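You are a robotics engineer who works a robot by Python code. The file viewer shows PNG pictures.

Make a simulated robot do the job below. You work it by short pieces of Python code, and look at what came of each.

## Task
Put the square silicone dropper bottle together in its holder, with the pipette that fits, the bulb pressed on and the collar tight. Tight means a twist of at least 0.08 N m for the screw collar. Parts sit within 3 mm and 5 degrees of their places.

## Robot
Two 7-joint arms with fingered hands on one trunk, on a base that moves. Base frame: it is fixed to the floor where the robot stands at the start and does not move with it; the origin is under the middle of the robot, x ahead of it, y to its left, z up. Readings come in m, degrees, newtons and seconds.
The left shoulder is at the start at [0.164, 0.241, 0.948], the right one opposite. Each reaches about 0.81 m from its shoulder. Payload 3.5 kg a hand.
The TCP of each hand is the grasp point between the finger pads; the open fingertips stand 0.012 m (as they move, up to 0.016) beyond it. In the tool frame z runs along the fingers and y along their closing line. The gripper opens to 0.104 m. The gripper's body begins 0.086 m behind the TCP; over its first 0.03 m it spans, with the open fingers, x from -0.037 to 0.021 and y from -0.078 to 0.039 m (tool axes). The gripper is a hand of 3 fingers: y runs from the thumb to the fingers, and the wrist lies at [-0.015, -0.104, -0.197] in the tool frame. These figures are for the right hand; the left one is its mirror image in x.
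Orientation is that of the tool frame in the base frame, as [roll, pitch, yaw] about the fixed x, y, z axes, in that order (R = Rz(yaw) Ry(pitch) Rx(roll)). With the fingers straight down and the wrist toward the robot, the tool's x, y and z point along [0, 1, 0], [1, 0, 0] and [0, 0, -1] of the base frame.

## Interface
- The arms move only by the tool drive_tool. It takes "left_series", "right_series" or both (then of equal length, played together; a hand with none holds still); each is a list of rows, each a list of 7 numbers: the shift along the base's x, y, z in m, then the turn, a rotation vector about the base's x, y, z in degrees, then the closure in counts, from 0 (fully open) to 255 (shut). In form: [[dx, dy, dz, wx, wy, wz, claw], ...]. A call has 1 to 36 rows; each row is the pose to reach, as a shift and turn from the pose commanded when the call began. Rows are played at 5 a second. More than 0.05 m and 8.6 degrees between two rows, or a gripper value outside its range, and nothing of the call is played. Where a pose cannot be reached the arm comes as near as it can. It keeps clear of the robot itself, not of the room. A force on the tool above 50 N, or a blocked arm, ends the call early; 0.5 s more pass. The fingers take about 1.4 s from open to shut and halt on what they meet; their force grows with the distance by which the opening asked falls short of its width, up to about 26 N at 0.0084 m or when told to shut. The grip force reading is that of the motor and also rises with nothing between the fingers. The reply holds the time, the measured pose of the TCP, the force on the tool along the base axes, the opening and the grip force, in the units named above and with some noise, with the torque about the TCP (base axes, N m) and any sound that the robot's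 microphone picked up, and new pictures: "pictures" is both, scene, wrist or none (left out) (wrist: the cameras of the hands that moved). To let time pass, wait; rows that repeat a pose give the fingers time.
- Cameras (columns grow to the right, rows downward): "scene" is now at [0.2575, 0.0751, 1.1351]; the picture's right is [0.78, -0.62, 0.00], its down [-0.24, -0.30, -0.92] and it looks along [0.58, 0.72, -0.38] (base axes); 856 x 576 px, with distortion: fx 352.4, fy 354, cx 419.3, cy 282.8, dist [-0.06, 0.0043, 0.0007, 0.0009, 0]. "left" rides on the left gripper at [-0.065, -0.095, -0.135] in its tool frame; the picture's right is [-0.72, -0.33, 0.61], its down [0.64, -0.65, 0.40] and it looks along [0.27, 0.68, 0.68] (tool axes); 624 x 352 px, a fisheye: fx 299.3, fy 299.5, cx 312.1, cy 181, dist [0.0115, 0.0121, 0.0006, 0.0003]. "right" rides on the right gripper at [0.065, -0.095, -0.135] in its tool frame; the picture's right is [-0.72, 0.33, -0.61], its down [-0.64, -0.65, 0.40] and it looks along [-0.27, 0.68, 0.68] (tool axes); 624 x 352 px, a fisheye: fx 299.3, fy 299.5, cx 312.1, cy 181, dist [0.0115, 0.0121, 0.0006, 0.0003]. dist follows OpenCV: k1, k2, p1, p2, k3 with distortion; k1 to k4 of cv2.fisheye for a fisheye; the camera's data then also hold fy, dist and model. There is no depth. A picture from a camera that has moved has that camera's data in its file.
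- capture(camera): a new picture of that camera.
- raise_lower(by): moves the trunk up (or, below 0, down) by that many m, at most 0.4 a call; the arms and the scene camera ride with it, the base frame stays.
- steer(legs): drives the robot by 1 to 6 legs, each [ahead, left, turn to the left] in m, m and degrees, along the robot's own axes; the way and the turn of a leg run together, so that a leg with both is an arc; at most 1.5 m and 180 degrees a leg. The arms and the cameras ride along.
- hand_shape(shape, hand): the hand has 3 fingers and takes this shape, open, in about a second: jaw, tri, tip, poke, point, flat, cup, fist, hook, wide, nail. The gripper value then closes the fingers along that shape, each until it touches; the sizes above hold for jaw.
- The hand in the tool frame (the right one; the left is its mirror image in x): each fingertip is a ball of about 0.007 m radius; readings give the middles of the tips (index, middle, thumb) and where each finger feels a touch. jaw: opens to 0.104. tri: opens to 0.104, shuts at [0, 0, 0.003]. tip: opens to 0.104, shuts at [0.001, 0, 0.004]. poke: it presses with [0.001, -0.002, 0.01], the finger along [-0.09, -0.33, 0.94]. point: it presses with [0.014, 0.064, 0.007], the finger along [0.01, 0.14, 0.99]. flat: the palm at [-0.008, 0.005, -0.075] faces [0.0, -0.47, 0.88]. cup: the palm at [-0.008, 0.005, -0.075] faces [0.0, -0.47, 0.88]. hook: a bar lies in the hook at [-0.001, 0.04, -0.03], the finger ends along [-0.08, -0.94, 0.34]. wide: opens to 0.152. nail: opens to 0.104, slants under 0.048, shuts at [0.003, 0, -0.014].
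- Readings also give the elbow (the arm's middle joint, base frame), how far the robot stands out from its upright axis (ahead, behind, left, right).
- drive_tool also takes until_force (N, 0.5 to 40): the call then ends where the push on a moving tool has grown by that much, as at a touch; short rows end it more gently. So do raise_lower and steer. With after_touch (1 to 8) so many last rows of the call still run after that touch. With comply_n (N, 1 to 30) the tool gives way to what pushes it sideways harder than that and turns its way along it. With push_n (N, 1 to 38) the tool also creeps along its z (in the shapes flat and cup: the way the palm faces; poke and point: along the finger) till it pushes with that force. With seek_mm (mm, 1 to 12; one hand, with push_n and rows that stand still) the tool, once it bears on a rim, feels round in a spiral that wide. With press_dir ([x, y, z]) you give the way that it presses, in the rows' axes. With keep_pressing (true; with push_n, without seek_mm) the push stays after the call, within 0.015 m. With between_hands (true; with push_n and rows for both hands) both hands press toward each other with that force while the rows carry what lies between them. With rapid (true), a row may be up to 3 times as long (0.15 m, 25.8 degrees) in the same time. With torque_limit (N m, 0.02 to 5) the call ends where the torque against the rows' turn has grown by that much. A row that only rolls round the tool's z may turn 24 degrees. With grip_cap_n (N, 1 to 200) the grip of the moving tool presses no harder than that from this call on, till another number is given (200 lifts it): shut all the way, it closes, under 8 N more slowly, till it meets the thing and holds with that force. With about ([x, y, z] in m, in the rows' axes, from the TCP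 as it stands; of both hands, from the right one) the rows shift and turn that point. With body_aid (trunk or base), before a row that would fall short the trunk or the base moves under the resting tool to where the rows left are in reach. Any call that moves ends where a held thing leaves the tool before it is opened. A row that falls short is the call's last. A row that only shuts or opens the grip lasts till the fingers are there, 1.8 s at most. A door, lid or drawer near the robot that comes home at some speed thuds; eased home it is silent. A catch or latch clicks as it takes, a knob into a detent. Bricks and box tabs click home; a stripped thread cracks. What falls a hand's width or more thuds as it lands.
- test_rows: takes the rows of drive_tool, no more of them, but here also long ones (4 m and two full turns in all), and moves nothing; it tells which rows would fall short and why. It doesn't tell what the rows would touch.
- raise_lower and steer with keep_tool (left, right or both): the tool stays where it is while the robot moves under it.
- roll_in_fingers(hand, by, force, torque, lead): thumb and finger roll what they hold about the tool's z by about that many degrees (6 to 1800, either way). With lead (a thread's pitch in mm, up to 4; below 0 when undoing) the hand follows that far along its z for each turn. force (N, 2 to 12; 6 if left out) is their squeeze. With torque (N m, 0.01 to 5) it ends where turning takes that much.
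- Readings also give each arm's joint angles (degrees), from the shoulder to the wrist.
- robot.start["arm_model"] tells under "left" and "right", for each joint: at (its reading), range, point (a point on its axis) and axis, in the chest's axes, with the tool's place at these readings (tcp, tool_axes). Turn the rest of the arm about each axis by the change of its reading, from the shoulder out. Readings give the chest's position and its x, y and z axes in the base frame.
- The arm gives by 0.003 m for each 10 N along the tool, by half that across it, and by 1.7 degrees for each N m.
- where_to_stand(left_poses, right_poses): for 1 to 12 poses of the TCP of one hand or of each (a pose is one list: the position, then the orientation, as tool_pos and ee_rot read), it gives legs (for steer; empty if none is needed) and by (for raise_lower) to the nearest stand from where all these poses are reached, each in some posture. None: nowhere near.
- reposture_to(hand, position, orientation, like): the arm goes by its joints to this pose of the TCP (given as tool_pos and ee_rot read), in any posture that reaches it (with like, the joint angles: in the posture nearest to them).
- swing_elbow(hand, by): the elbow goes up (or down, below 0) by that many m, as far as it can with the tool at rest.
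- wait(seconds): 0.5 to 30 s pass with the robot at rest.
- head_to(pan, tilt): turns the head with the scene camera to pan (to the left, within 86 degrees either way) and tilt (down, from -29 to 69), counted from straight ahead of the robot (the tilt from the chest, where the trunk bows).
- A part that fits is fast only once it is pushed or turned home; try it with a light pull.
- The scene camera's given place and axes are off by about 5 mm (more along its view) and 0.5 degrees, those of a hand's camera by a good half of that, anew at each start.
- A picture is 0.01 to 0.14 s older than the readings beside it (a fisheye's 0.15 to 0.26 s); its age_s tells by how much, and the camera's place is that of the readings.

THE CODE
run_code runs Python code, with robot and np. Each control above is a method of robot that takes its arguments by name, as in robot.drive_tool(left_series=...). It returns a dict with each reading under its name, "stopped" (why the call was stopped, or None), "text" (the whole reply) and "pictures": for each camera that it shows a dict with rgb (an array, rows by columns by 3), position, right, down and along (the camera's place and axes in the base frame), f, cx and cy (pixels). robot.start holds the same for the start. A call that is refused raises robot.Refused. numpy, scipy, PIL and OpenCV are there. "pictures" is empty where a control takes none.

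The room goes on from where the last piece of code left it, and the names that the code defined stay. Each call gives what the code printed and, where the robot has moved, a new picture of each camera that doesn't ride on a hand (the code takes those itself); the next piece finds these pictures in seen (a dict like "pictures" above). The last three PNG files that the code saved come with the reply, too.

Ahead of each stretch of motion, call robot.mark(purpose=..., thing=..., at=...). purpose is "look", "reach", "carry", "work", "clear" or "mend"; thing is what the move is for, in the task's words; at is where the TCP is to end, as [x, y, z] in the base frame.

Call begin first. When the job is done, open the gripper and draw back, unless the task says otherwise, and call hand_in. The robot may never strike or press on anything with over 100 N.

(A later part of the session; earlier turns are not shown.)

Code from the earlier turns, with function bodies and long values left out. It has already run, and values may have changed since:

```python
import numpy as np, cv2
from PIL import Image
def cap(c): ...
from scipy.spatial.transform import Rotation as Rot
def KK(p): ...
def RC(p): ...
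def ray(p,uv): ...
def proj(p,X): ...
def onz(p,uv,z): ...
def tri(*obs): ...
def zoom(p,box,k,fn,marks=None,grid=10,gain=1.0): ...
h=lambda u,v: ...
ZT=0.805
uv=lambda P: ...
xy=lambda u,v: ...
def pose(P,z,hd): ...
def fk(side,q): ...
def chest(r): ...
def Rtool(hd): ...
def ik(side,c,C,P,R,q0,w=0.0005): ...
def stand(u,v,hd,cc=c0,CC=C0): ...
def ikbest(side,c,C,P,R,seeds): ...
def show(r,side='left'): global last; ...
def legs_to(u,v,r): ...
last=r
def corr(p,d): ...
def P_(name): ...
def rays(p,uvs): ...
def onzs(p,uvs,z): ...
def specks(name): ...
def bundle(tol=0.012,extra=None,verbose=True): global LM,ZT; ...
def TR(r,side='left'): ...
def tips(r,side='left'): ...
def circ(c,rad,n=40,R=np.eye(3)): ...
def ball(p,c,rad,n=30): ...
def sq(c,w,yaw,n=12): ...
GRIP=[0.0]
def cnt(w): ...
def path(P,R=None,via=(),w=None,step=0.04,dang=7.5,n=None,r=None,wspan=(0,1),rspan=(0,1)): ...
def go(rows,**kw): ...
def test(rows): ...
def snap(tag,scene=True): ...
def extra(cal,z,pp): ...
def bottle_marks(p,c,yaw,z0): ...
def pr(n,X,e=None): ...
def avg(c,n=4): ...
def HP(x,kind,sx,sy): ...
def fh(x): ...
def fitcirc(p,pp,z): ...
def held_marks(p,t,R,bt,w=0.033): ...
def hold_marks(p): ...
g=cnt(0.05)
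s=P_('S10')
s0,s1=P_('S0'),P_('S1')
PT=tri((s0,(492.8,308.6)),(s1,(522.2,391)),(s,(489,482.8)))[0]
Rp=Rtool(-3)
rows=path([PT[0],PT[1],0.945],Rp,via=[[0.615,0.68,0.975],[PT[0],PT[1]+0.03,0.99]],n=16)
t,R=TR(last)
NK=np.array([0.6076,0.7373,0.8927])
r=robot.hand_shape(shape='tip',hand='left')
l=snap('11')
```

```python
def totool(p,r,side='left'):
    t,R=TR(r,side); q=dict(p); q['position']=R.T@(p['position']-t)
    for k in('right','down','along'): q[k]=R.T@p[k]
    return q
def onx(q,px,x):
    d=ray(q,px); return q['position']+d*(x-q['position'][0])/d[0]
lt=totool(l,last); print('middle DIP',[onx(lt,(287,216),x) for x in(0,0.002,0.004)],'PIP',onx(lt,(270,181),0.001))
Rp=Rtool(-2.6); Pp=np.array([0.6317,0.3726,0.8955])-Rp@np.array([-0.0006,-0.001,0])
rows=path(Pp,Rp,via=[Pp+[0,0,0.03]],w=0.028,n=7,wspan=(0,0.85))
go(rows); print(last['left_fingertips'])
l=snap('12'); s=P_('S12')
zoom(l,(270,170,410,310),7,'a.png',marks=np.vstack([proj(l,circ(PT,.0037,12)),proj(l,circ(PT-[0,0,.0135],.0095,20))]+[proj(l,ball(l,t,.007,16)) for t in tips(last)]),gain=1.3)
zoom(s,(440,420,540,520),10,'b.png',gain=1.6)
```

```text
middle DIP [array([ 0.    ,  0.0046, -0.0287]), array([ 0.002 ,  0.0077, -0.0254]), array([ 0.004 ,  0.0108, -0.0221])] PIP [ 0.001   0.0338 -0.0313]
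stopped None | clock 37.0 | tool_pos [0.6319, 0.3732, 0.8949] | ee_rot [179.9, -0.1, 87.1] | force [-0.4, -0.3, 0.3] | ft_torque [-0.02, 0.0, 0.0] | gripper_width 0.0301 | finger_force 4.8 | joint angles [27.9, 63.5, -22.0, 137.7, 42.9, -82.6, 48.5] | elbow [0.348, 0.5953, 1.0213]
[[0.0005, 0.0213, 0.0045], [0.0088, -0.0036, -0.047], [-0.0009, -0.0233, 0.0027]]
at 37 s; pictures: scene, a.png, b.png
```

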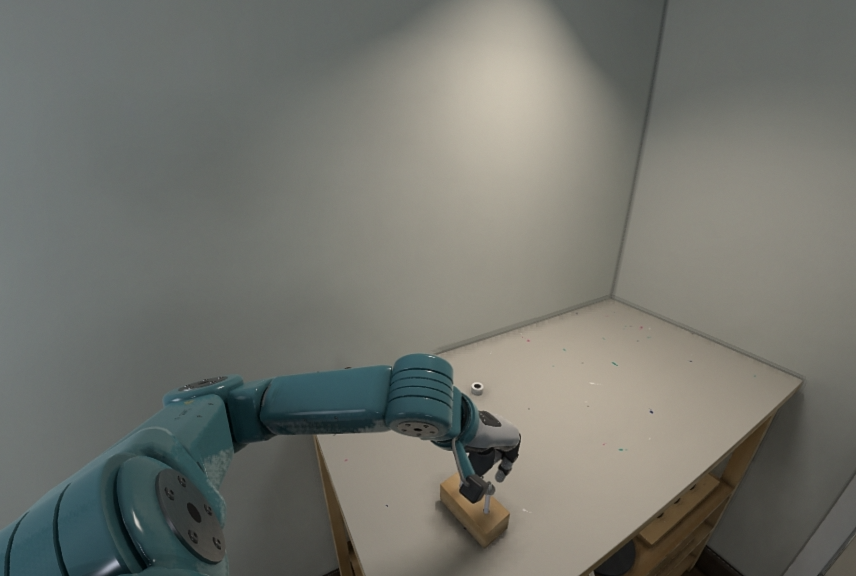

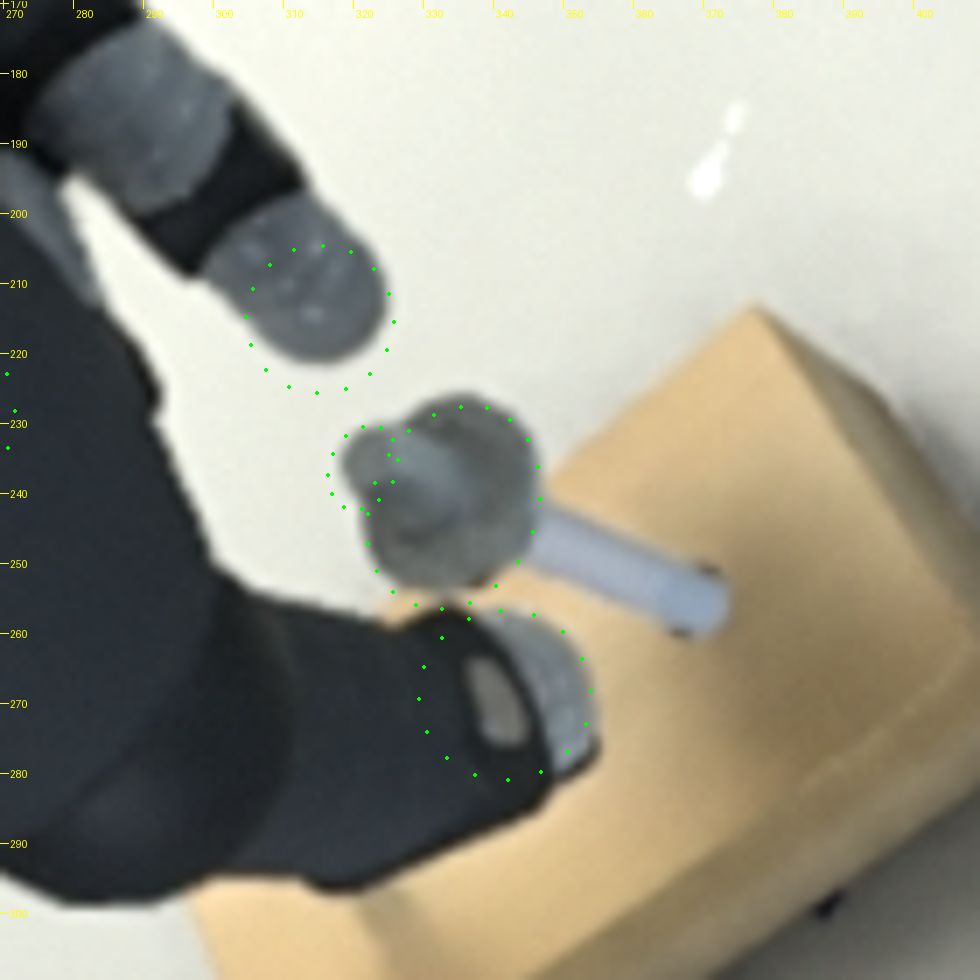

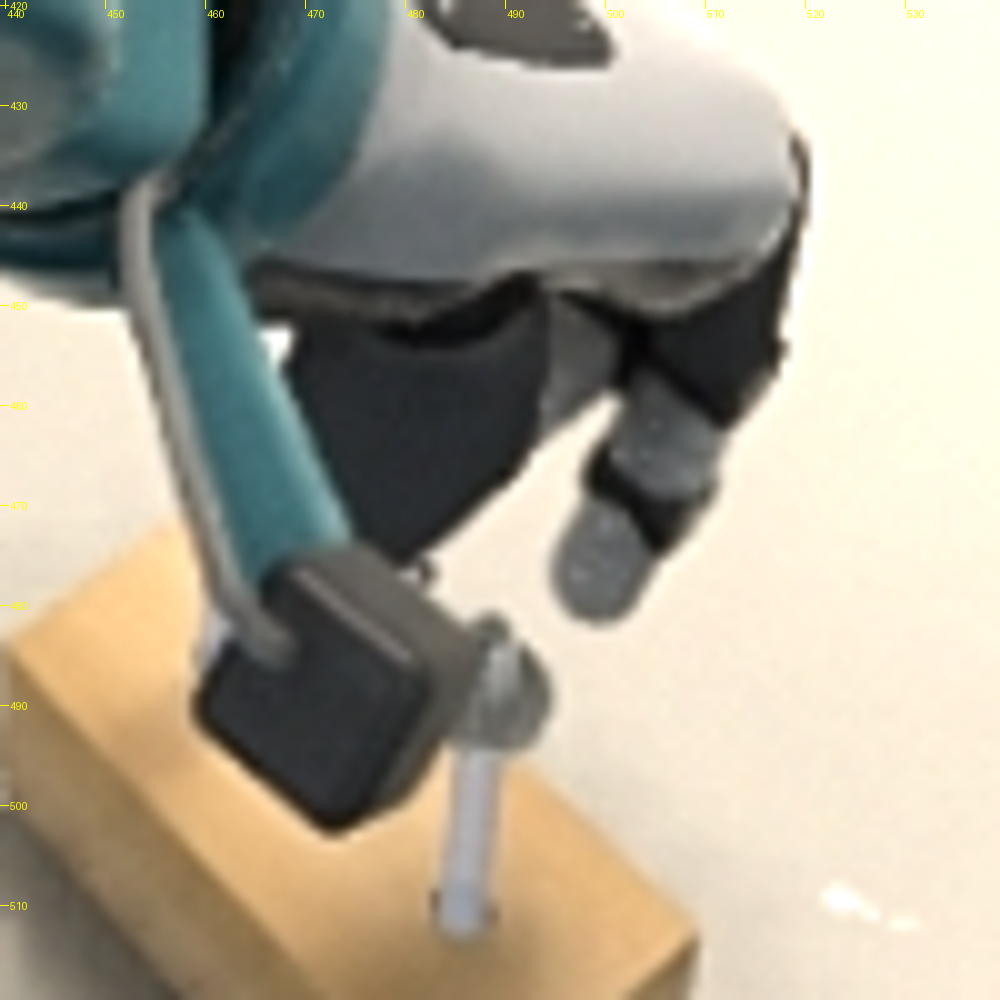

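```python
g=GRIP[0]
r=go([[0,-0.0007,0.0015,0,0,0,g+12],[0,-0.0007,0.0015,0,0,0,255],[0,-0.0007,0.0015,0,0,0,255]],grip_cap_n=9); print(last['left_fingertips'])
l=snap('13'); s=P_('S13')
zoom(l,(270,170,410,310),7,'a.png',marks=np.vstack([proj(l,circ(PT,.0037,12)),proj(l,circ(PT-[0,0,.0135],.0095,20))]+[proj(l,ball(l,t,.007,16)) for t in tips(last)]),gain=1.3)
zoom(s,(440,420,540,520),10,'b.png',gain=1.6)
```

```text
stopped None | clock 39.2 | tool_pos [0.6328, 0.3713, 0.8975] | ee_rot [179.9, -0.1, 87.1] | force [0.6, -0.1, -0.2] | ft_torque [0.04, -0.03, -0.02] | gripper_width 0.0014 | finger_force 8.5 | joint angles [28.6, 63.2, -22.1, 137.8, 43.1, -83.2, 48.6] | elbow [0.3514, 0.5962, 1.0207]
   left_touch [[-0.0001, 0.0019, 0.0033], None, [0.0004, -0.0052, 0.0036]]
[[-0.0014, 0.0061, 0.0041], [0.0097, -0.0045, -0.0528], [-0.0005, -0.01, 0.0025]]
at 39 s; pictures: scene, a.png, b.png
```

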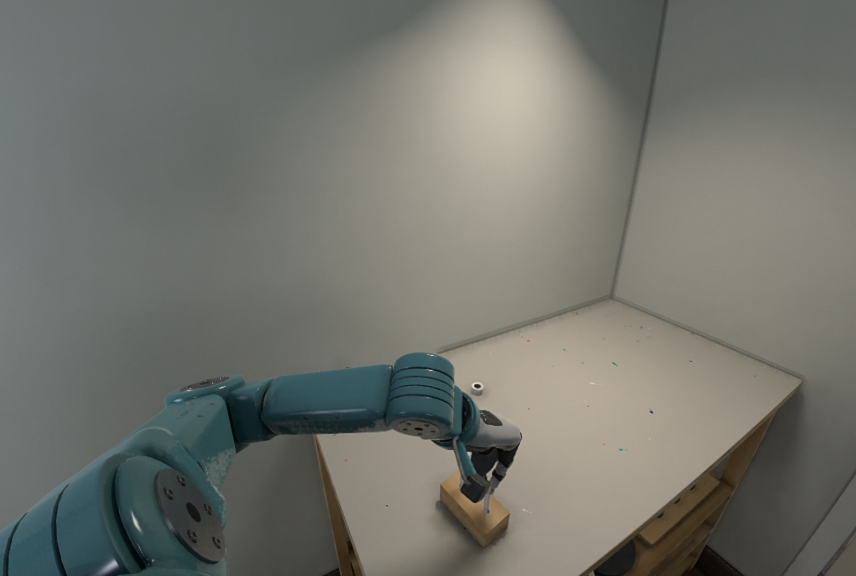

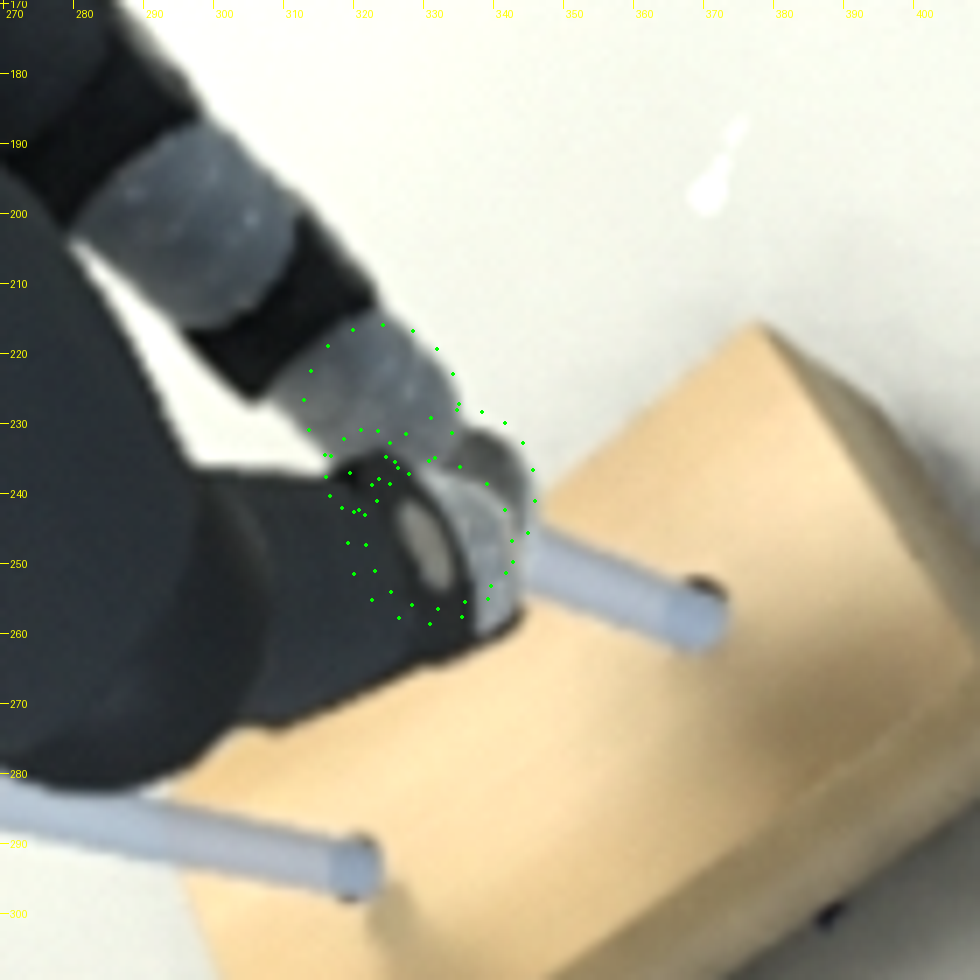

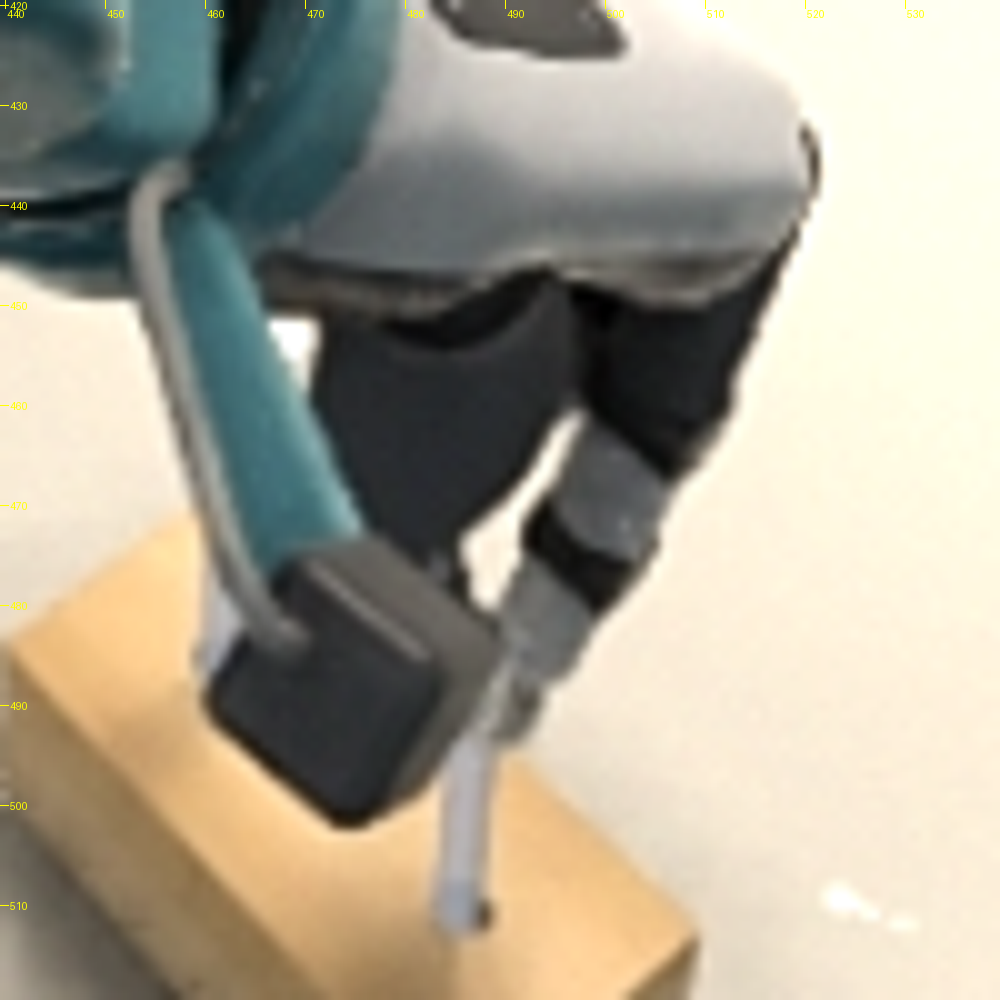

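```python
robot.mark(purpose='carry',thing='pipette',at=[NK[0],NK[1],0.908])
rows=[[0.0005,0,z,0,0,0,255] for z in (0.005,0.013,0.023,0.034,0.044,0.05)]
go(rows); l=snap('14'); s=P_('S14')
zoom(l,(290,190,430,310),7,'a.png',gain=1.2)
zoom(s,(440,420,540,530),10,'b.png',gain=1.3)
```

```text
stopped None | clock 40.9 | tool_pos [0.6341, 0.3716, 0.9476] | ee_rot [179.9, -0.1, 87.1] | force [0.1, -0.6, 0.9] | ft_torque [-0.02, 0.01, 0.01] | gripper_width 0.0008 | finger_force 8.7 | joint angles [37.8, 62.7, -19.9, 138.8, 51.6, -91.3, 48.1] | elbow [0.3726, 0.5952, 1.0314]
   left_touch [[-0.0002, 0.0024, 0.0044], None, [0.0009, -0.0049, 0.0027]]
at 41 s; pictures: scene, a.png, b.png
```

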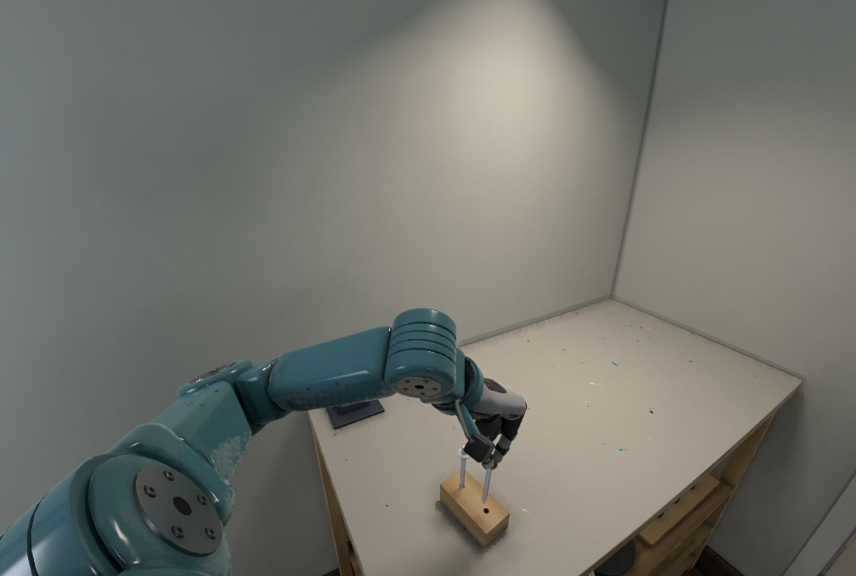

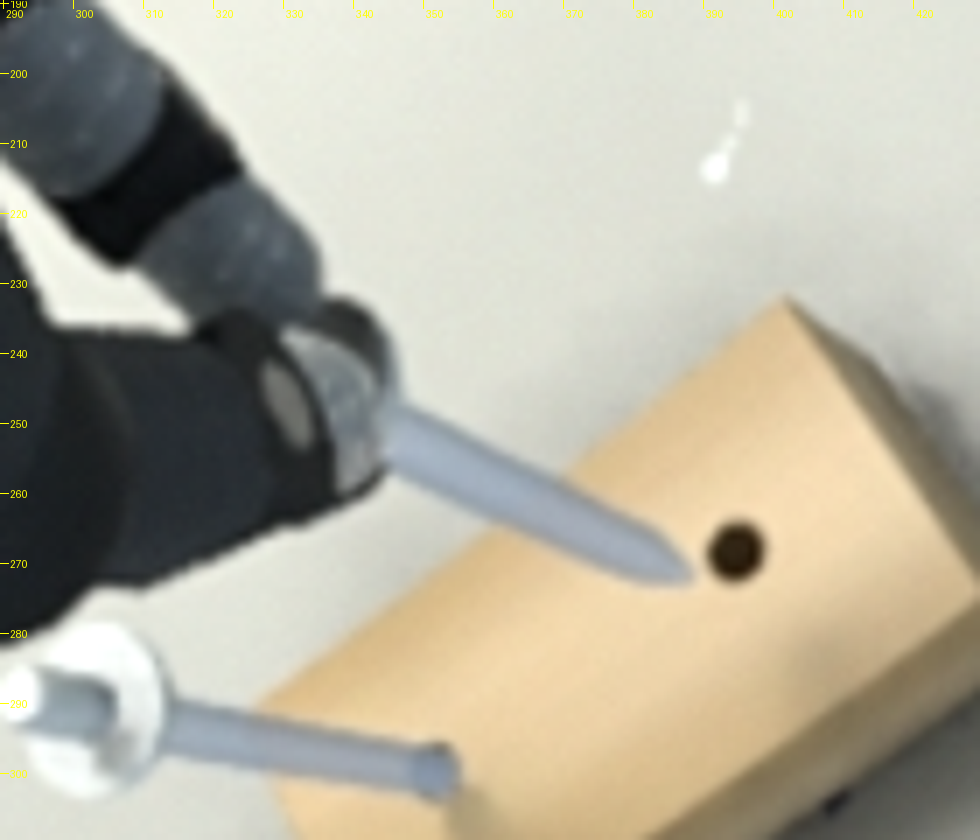

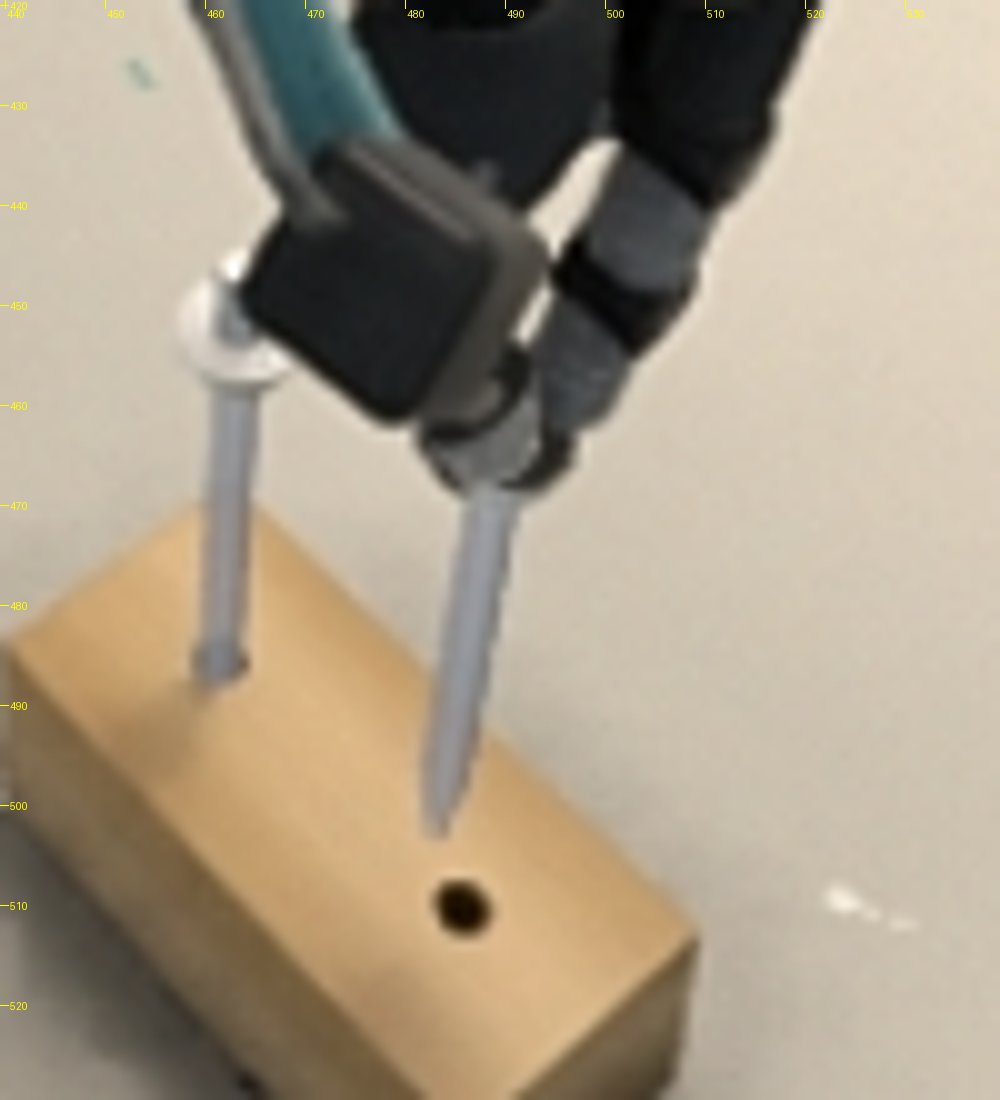

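```python
bundle(0.008,extra,verbose=False)
l,s=P_('L14'),P_('S14'); t,R=TR(last)
print('hole',tri((l,(394.7,268.3)),(s,(485.8,510.3))),onz(l,(394.7,268.3),0.8366),onz(s,(485.8,510.3),0.8366))
X,e=tri((l,(388.3,272)),(s,(483.2,502.8))); print('tip',X,e,R.T@(X-t),'angle',np.degrees(np.arccos(ray(l,(388.3,272))@ray(s,(483.2,502.8)))))
for z in (0.851,0.855,0.859): print(z,R.T@(onz(l,(388.3,272),z)-t),R.T@(onz(s,(483.2,502.8),z)-t))
```

```text
hole (array([0.632 , 0.373 , 0.8369]), [[0.0, -0.1], [-0.1, 0.0]]) [0.6321 0.3731 0.8366] [0.6323 0.373  0.8366]
tip [0.6227 0.3725 0.8629] [[0.1, -0.6], [-0.3, -0.0]] [ 0.0002 -0.0116  0.0847] angle 9.685080042893972
0.851 [ 0.004  -0.0072  0.0966] [ 0.0053 -0.0046  0.0966]
0.855 [ 0.0028 -0.0088  0.0926] [ 0.0035 -0.0068  0.0926]
0.859 [ 0.0016 -0.0104  0.0886] [ 0.0016 -0.009   0.0886]
at 41 s; pictures: none, as the robot has not moved
```

```python
def align(R,d):
    w=R@(d/np.linalg.norm(d)); ax=np.cross(w,[0,0,-1.]); ang=np.arcsin(np.linalg.norm(ax))
    return Rot.from_rotvec(ax/np.linalg.norm(ax)*ang).as_matrix()@R if ang>1e-9 else R
pin=np.array([0.0002,-0.0014,0.0035]); tipT=np.array([0.001,-0.0102,0.087])
Rn=align(Rtool(62),tipT-pin); Pn=np.r_[NK[:2],0.904]-Rn@tipT; print(Pn)
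rows=path(Pn,Rn,via=[[0.73,0.36,0.975],[0.65,0.62,1.0]],n=16); test(rows)
t,R=TR(last)
for row in rows:
    Rr=Rot.from_rotvec(row[3:6],degrees=True).as_matrix()@R; tp=t+row[:3]+Rr@tipT
    print(tp,'to long %.3f'%np.linalg.norm(tp[:2]-[0.632,0.423]))
```

```text
[0.6082 0.7381 0.9916]
16 rows: every row is in reach
[0.6376 0.3733 0.8647] to long 0.050
[0.6534 0.3808 0.8709] to long 0.047
[0.6648 0.3986 0.8776] to long 0.041
[0.6702 0.4228 0.8834] to long 0.038
[0.6713 0.4503 0.8884] to long 0.048
[0.6694 0.4799 0.8926] to long 0.068
[0.6654 0.5108 0.8962] to long 0.094
[0.6599 0.5421 0.8992] to long 0.122
[0.6534 0.5734 0.9017] to long 0.152
[0.6462 0.6039 0.9035] to long 0.181
[0.6386 0.633  0.9048] to long 0.210
[0.6311 0.6602 0.9055] to long 0.237
[0.6239 0.6849 0.9057] to long 0.262
[0.6174 0.7064 0.9054] to long 0.284
[0.6119 0.724  0.9048] to long 0.302
[0.6076 0.7373 0.904 ] to long 0.315
at 41 s; pictures: scene
```

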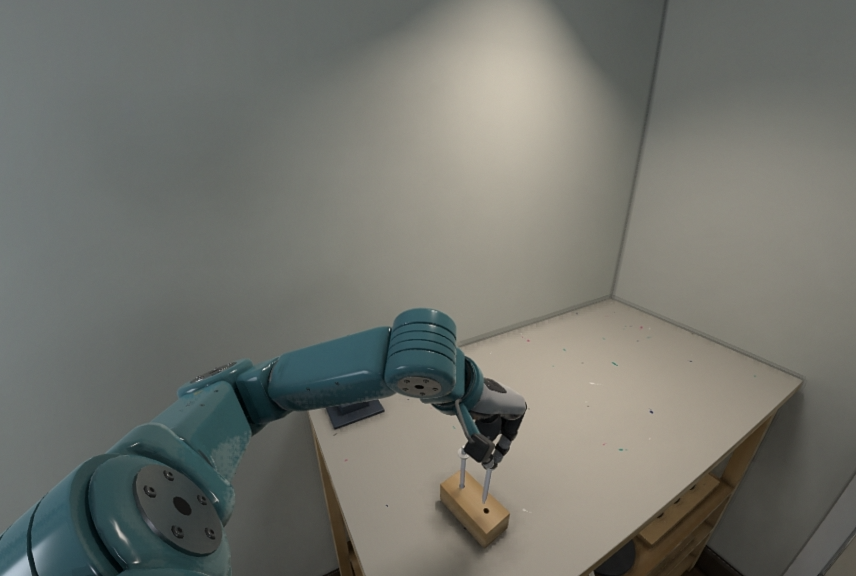

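```python
go(rows); l=snap('15'); s=P_('S15'); t,R=TR(last)
def pm(p): return np.vstack([proj(p,circ(NK,.0097,20)),proj(p,circ(NK,.0073,14)),proj(p,t+R@tipT)[None],proj(p,t+R@pin)[None]])
zoom(l,(300,200,450,330),7,'a.png',gain=1.3,marks=pm(l))
zoom(s,(315,300,395,410),10,'b.png',gain=1.6,marks=pm(s))
```

```text
stopped None | clock 44.5 | tool_pos [0.6059, 0.7385, 0.9901] | ee_rot [173.9, 0.8, 151.9] | force [-0.7, -0.8, 0.8] | ft_torque [0.04, -0.01, -0.01] | gripper_width 0.0009 | finger_force 9.0 | joint angles [-0.7, 67.5, 36.9, 105.1, 35.4, -94.2, 52.2] | elbow [0.2823, 0.6144, 1.0461]
   left_touch [[0.0004, 0.0014, 0.0036], None, [0.0008, -0.0039, 0.0036]]
at 45 s; pictures: scene, a.png, b.png
```

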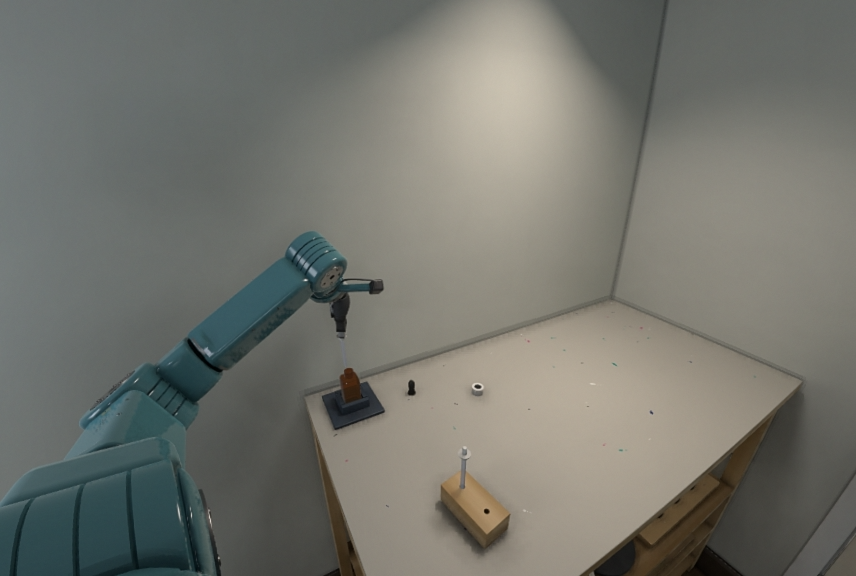

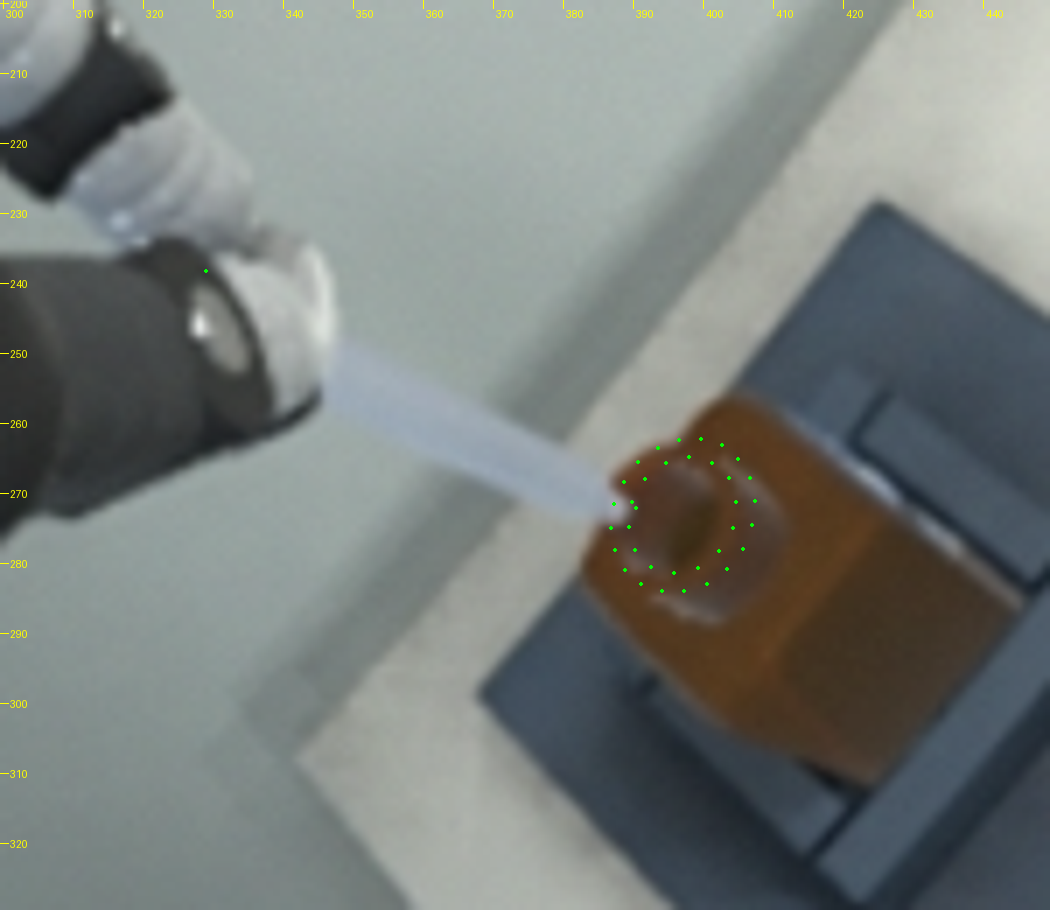

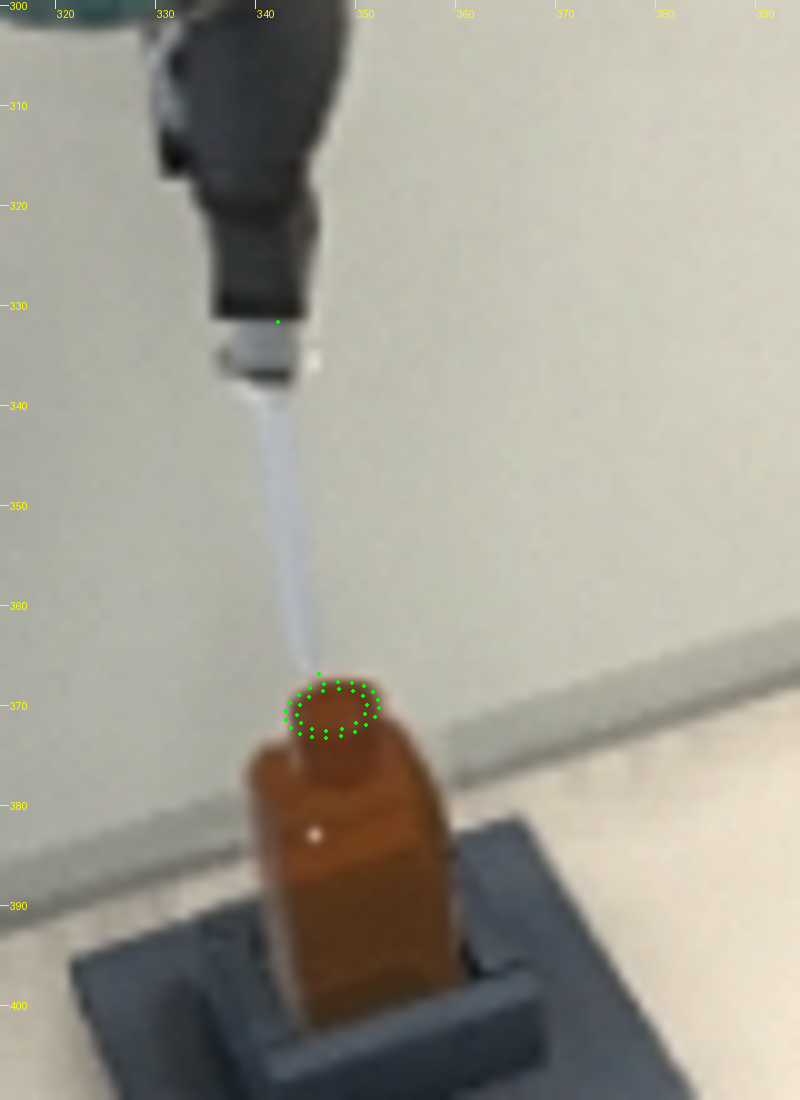

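```python
bundle(0.008,extra,verbose=False); l,s=P_('L15'),P_('S15')
M,e=tri((l,(396.6,273.3)),(s,(348.1,370.1))); print('mouth',M,e)
for v in (366,367,368):
    X,e=tri((l,(388.6,272.2)),(s,(345.1+0.09*(v-366),v))); print('tip',X,e,'tool',R.T@(X-t),'off',M-X)
print('pinch',t+R@pin, 'flange',tri((l,(336.5,245)),(s,(341.3,335.3))))
zoom(s,(335,355,360,380),30,'b.png',gain=1.5,grid=5)
```

```text
mouth [0.6083 0.735  0.8943] [[-1.1, 0.3], [0.5, 0.1]]
tip [0.605  0.7376 0.9041] [[-2.5, 0.7], [1.0, 0.3]] tool [ 0.0016 -0.0103  0.0853] off [ 0.0033 -0.0026 -0.0099]
tip [0.6053 0.7393 0.9007] [[-2.0, 0.6], [0.8, 0.3]] tool [ 0.0022 -0.0091  0.0889] off [ 0.003  -0.0043 -0.0064]
tip [0.6055 0.741  0.8973] [[-1.5, 0.4], [0.6, 0.2]] tool [ 0.0028 -0.0078  0.0925] off [ 0.0027 -0.006  -0.003 ]
pinch [0.6053 0.7377 0.9865] flange (array([0.6042, 0.7381, 0.9771]), [[-3.3, 0.2], [0.9, 0.6]])
at 45 s; pictures: b.png
```

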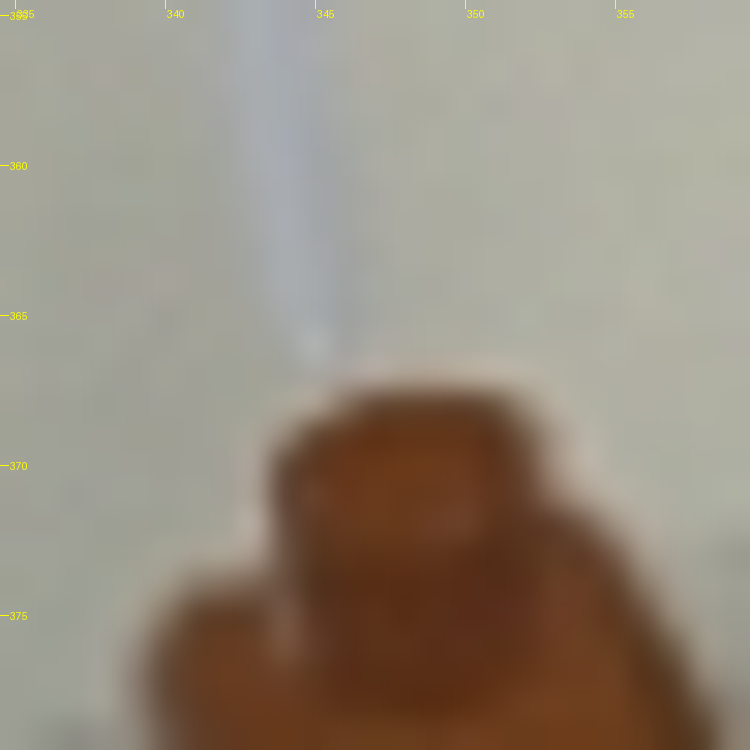

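```python
rows=[[0.0025,-0.0012,-0.003,0,0,0,255]]+[[0.0025,-0.0010,-0.003-0.005*k,0,0,0,255] for k in range(1,18)]
go(rows,until_force=3); l=snap('16'); s=P_('S16'); t,R=TR(last)
zoom(l,(280,180,420,310),7,'a.png',gain=1.3,marks=proj(l,circ(NK,.0097,20)))
zoom(s,(315,330,385,410),12,'b.png',gain=1.6,marks=proj(s,circ(NK,.0097,20)))
```

```text
stopped stopped in row 18 (left hand): the force on the tool changed by as much as was asked; the commanded pose now lies on the row's line, as far along as the tool got | clock 48.9 | tool_pos [0.6103, 0.7376, 0.9068] | ee_rot [173.7, 0.8, 151.9] | force [0.6, -0.2, 0.8] | ft_torque [0.02, 0.01, 0.01] | gripper_width 0.0009 | finger_force 8.9 | joint angles [-3.4, 60.0, 30.4, 103.7, 27.7, -84.8, 54.9] | elbow [0.2713, 0.598, 1.0128]
   left_touch [[0.0003, 0.0019, 0.0046], None, [0.0018, -0.0047, 0.0042]]
at 49 s; pictures: scene, a.png, b.png
```

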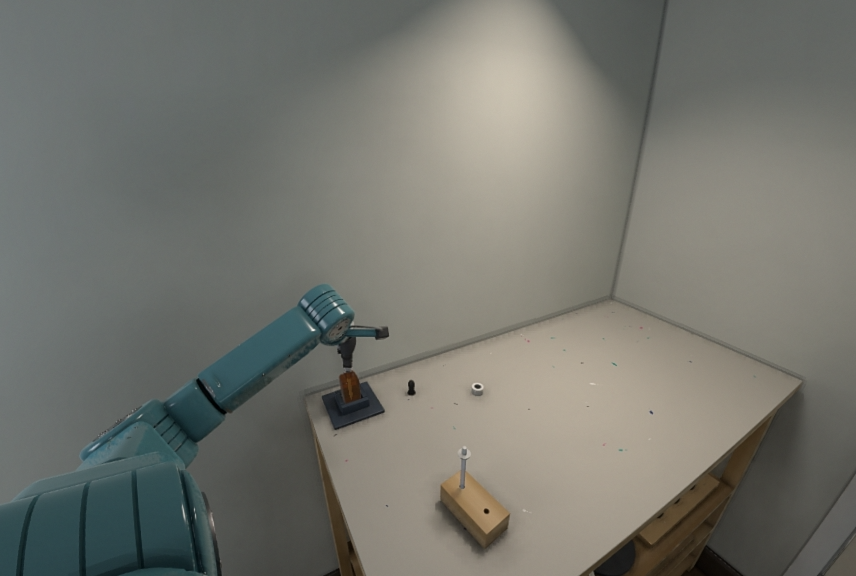

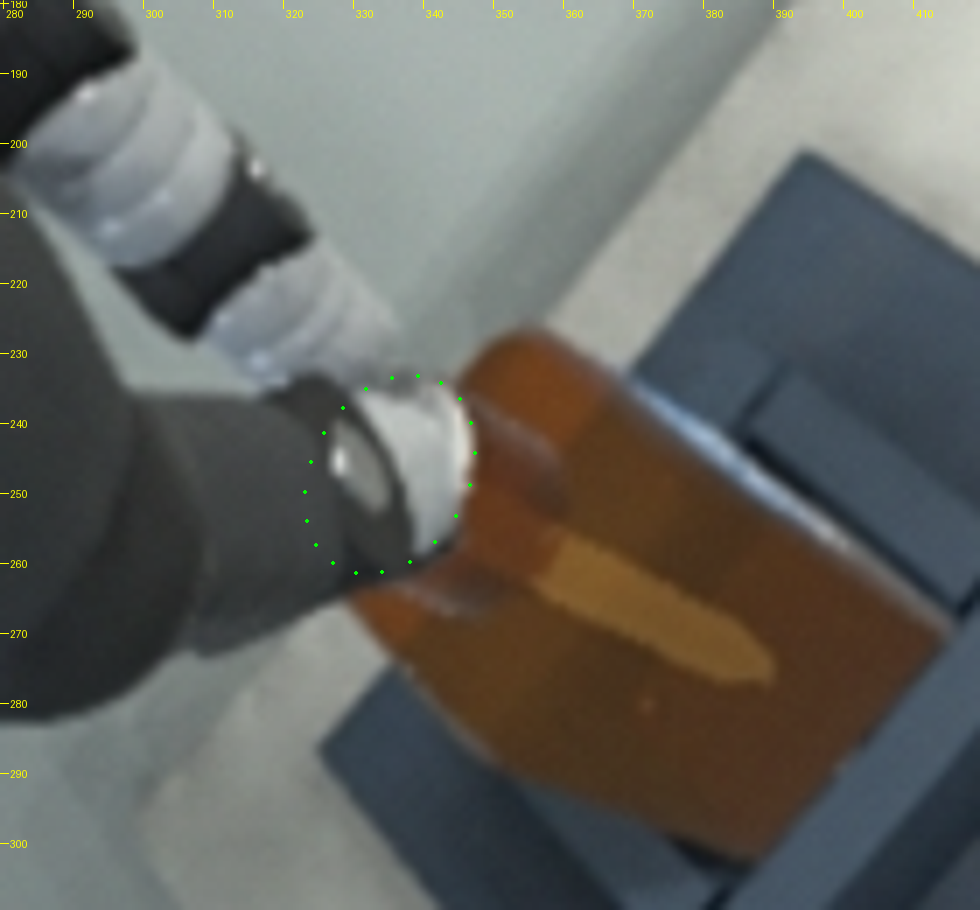

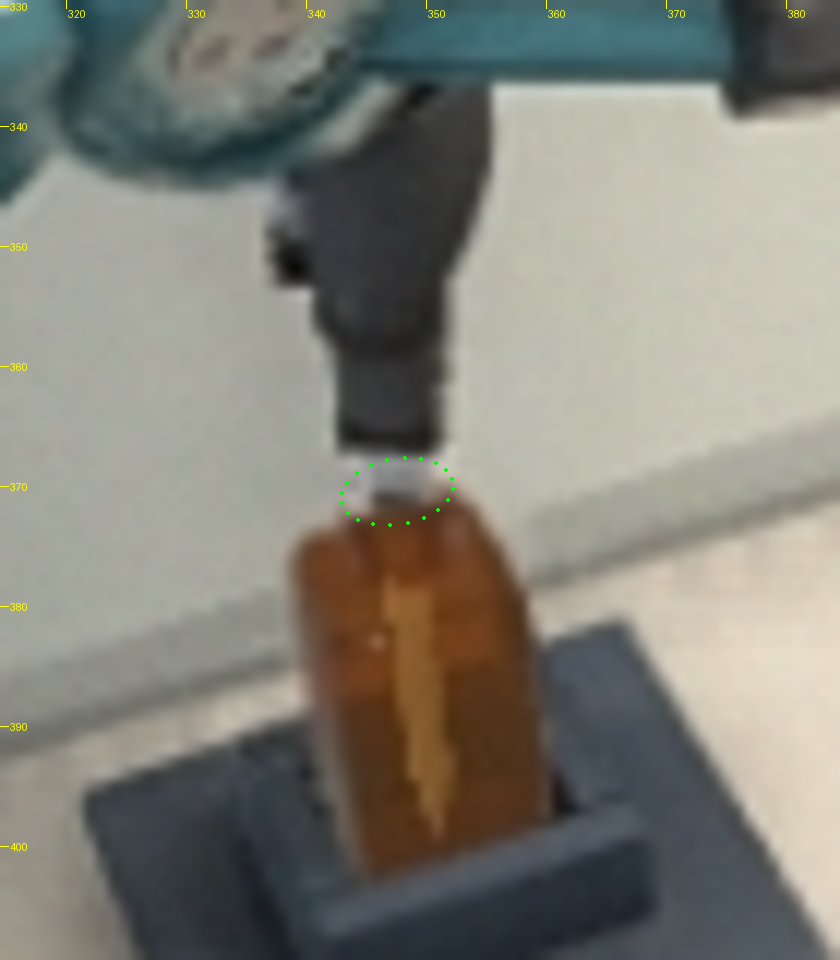

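```python
t,R=TR(last)
robot.mark(purpose='clear',thing='pipette',at=(t+[0,0,0.035]).tolist())
g=cnt(0.034)
rv=Rot.from_matrix(Rtool(58)@R.T).as_rotvec(degrees=True)
rows=[[0,0,0,0,0,0,g]]+[[0,0,z,*(rv*f),g] for z,f in((0.006,0),(0.017,0.3),(0.028,0.7),(0.035,1))]
go([[float(v) for v in x] for x in rows]); l=snap('17'); s=P_('S17')
zoom(l,(280,180,420,310),7,'a.png',gain=1.3,marks=np.vstack([proj(l,circ(NK+[0,0,.0015],.0097,20)),proj(l,circ(NK+[0,0,.015],.0035,10))]))
zoom(s,(315,330,385,410),12,'b.png',gain=1.4)
```

```text
stopped None | clock 51.5 | tool_pos [0.6105, 0.7385, 0.9425] | ee_rot [-179.6, -0.4, 148.1] | force [0.4, 0.0, 0.2] | ft_torque [-0.01, 0.05, 0.01] | gripper_width 0.0323 | finger_force 0.0 | joint angles [1.1, 66.0, 31.4, 98.8, 39.0, -89.9, 47.6] | elbow [0.2885, 0.6107, 1.0399]
at 51 s; pictures: scene, a.png, b.png
```

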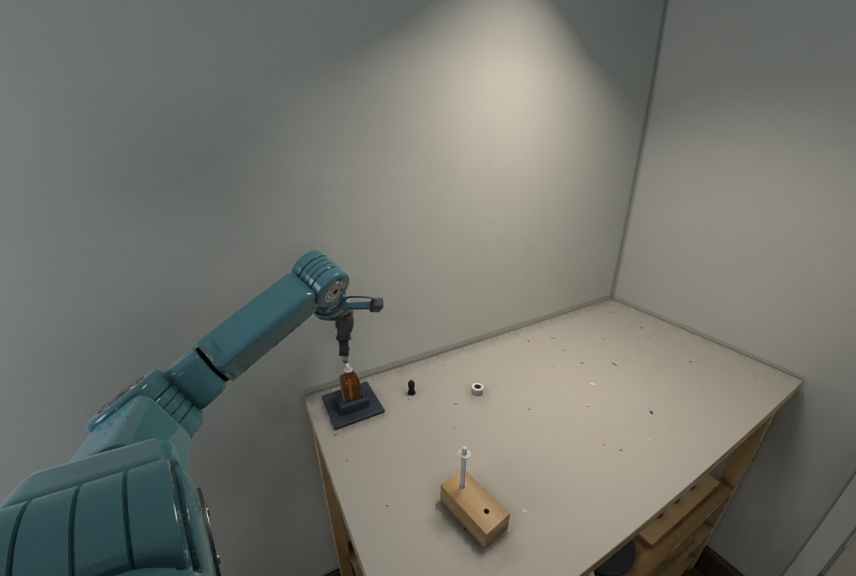

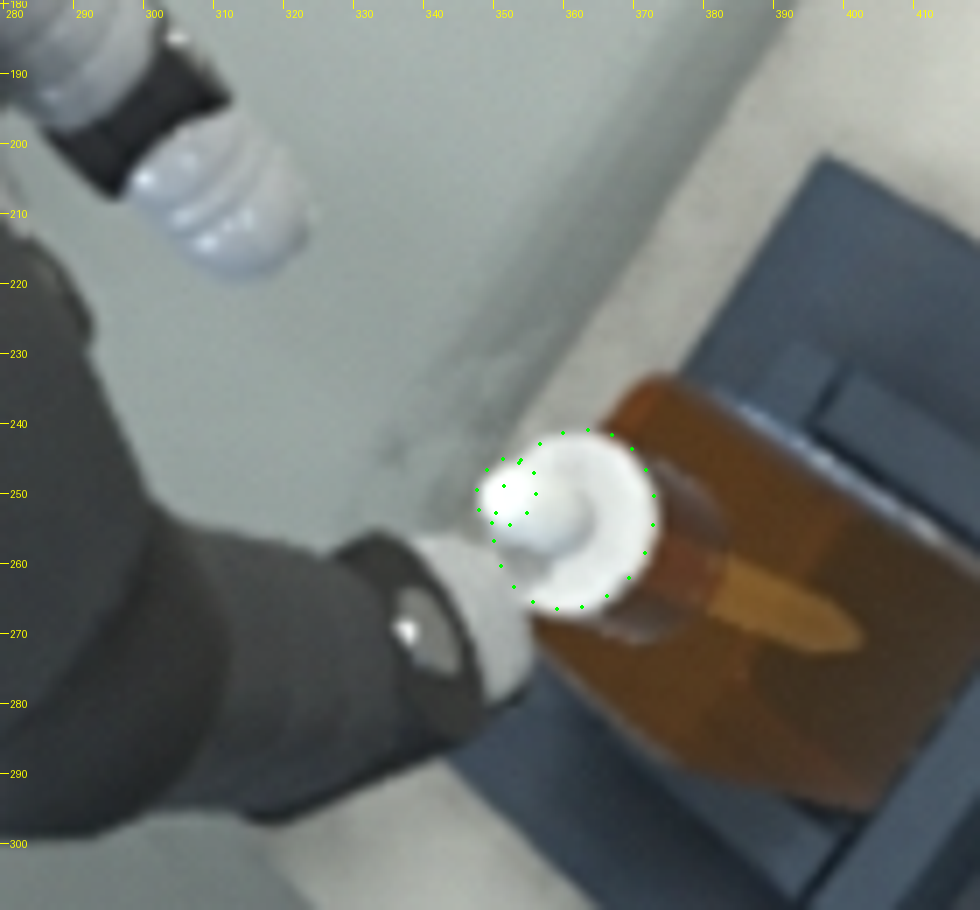

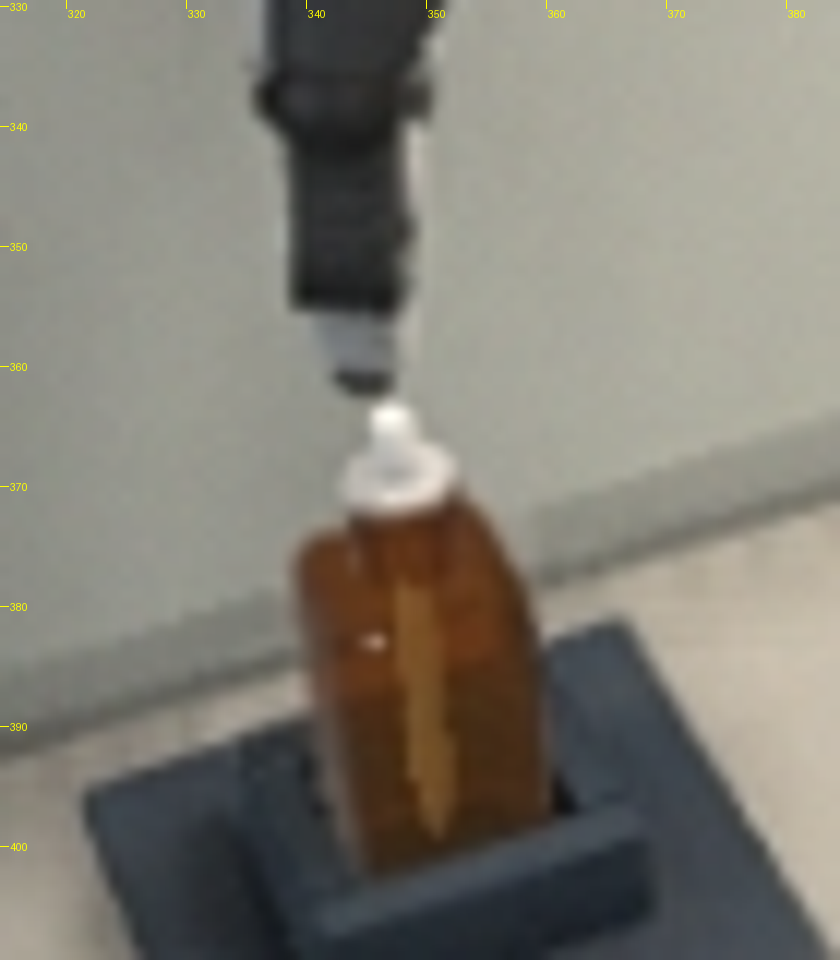

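```python
bundle(0.008,extra,verbose=False); l,s=P_('L17'),P_('S17')
print('flange',fitcirc(l,[(373.4,254),(362,241),(369.8,244.3),(369,264),(360,267.4),(353,262.5)],0.8945),tri((l,(361.5,254.2)),(s,(347.7,369.2))))
print('stem top',tri((l,(352,250.2)),(s,(347.1,364))),onz(l,(352,250.2),0.9078))
BU=np.array([0.7337,0.6865,ZT])
robot.mark(purpose='reach',thing='bulb',at=[BU[0],BU[1],0.826])
rows=path([BU[0],BU[1],0.872],Rtool(52),via=[[0.70,0.70,0.945]],n=8,w=0.05); test(rows)
go(rows)
r=robot.hand_shape(shape='tri',hand='left'); GRIP[0]=0; show(r); print(r['left_fingertips'])
l=snap('18'); s=P_('S18')
Image.fromarray(l['rgb']).resize((1248,704),Image.LANCZOS).save('l.png')
zoom(l,(330,225,400,285),14,'a.png',marks=np.vstack([proj(l,circ(BU+[0,0,.001],.0095,20)),proj(l,ball(l,BU+[0,0,.0282],.0073,16))]),gain=1.8)
```

```text
flange [0.6081 0.7386 0.0097] (array([0.6083, 0.7385, 0.8945]), [[0.6, -0.2], [-0.2, -0.1]])
stem top (array([0.6083, 0.7389, 0.9074]), [[0.7, -0.2], [-0.2, -0.1]]) [0.608  0.7391 0.9078]
8 rows: every row is in reach
stopped None | clock 53.4 | tool_pos [0.7337, 0.6842, 0.87] | ee_rot [-179.7, 0.4, 142.0] | force [0.3, -0.5, -0.2] | ft_torque [0.0, 0.02, 0.0] | gripper_width 0.049 | finger_force 0.0 | joint angles [38.5, 58.0, -12.5, 80.9, 30.5, -79.1, 50.4] | elbow [0.3806, 0.5818, 1.0187]
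stopped None | clock 54.3 | tool_pos [0.7336, 0.6841, 0.87] | ee_rot [-179.7, 0.4, 142.0] | force [-0.3, 0.1, -0.2] | ft_torque [0.01, 0.01, 0.02] | gripper_width 0.0948 | finger_force 0.1 | joint angles [38.4, 58.0, -12.5, 81.0, 30.6, -79.0, 50.4] | elbow [0.3847, 0.5817, 1.0211]
[[-0.0074, 0.0558, 0.0038], [0.0094, 0.0513, 0.0049], [-0.0001, -0.0579, 0.0012]]
at 54 s; pictures: scene, l.png, a.png
```

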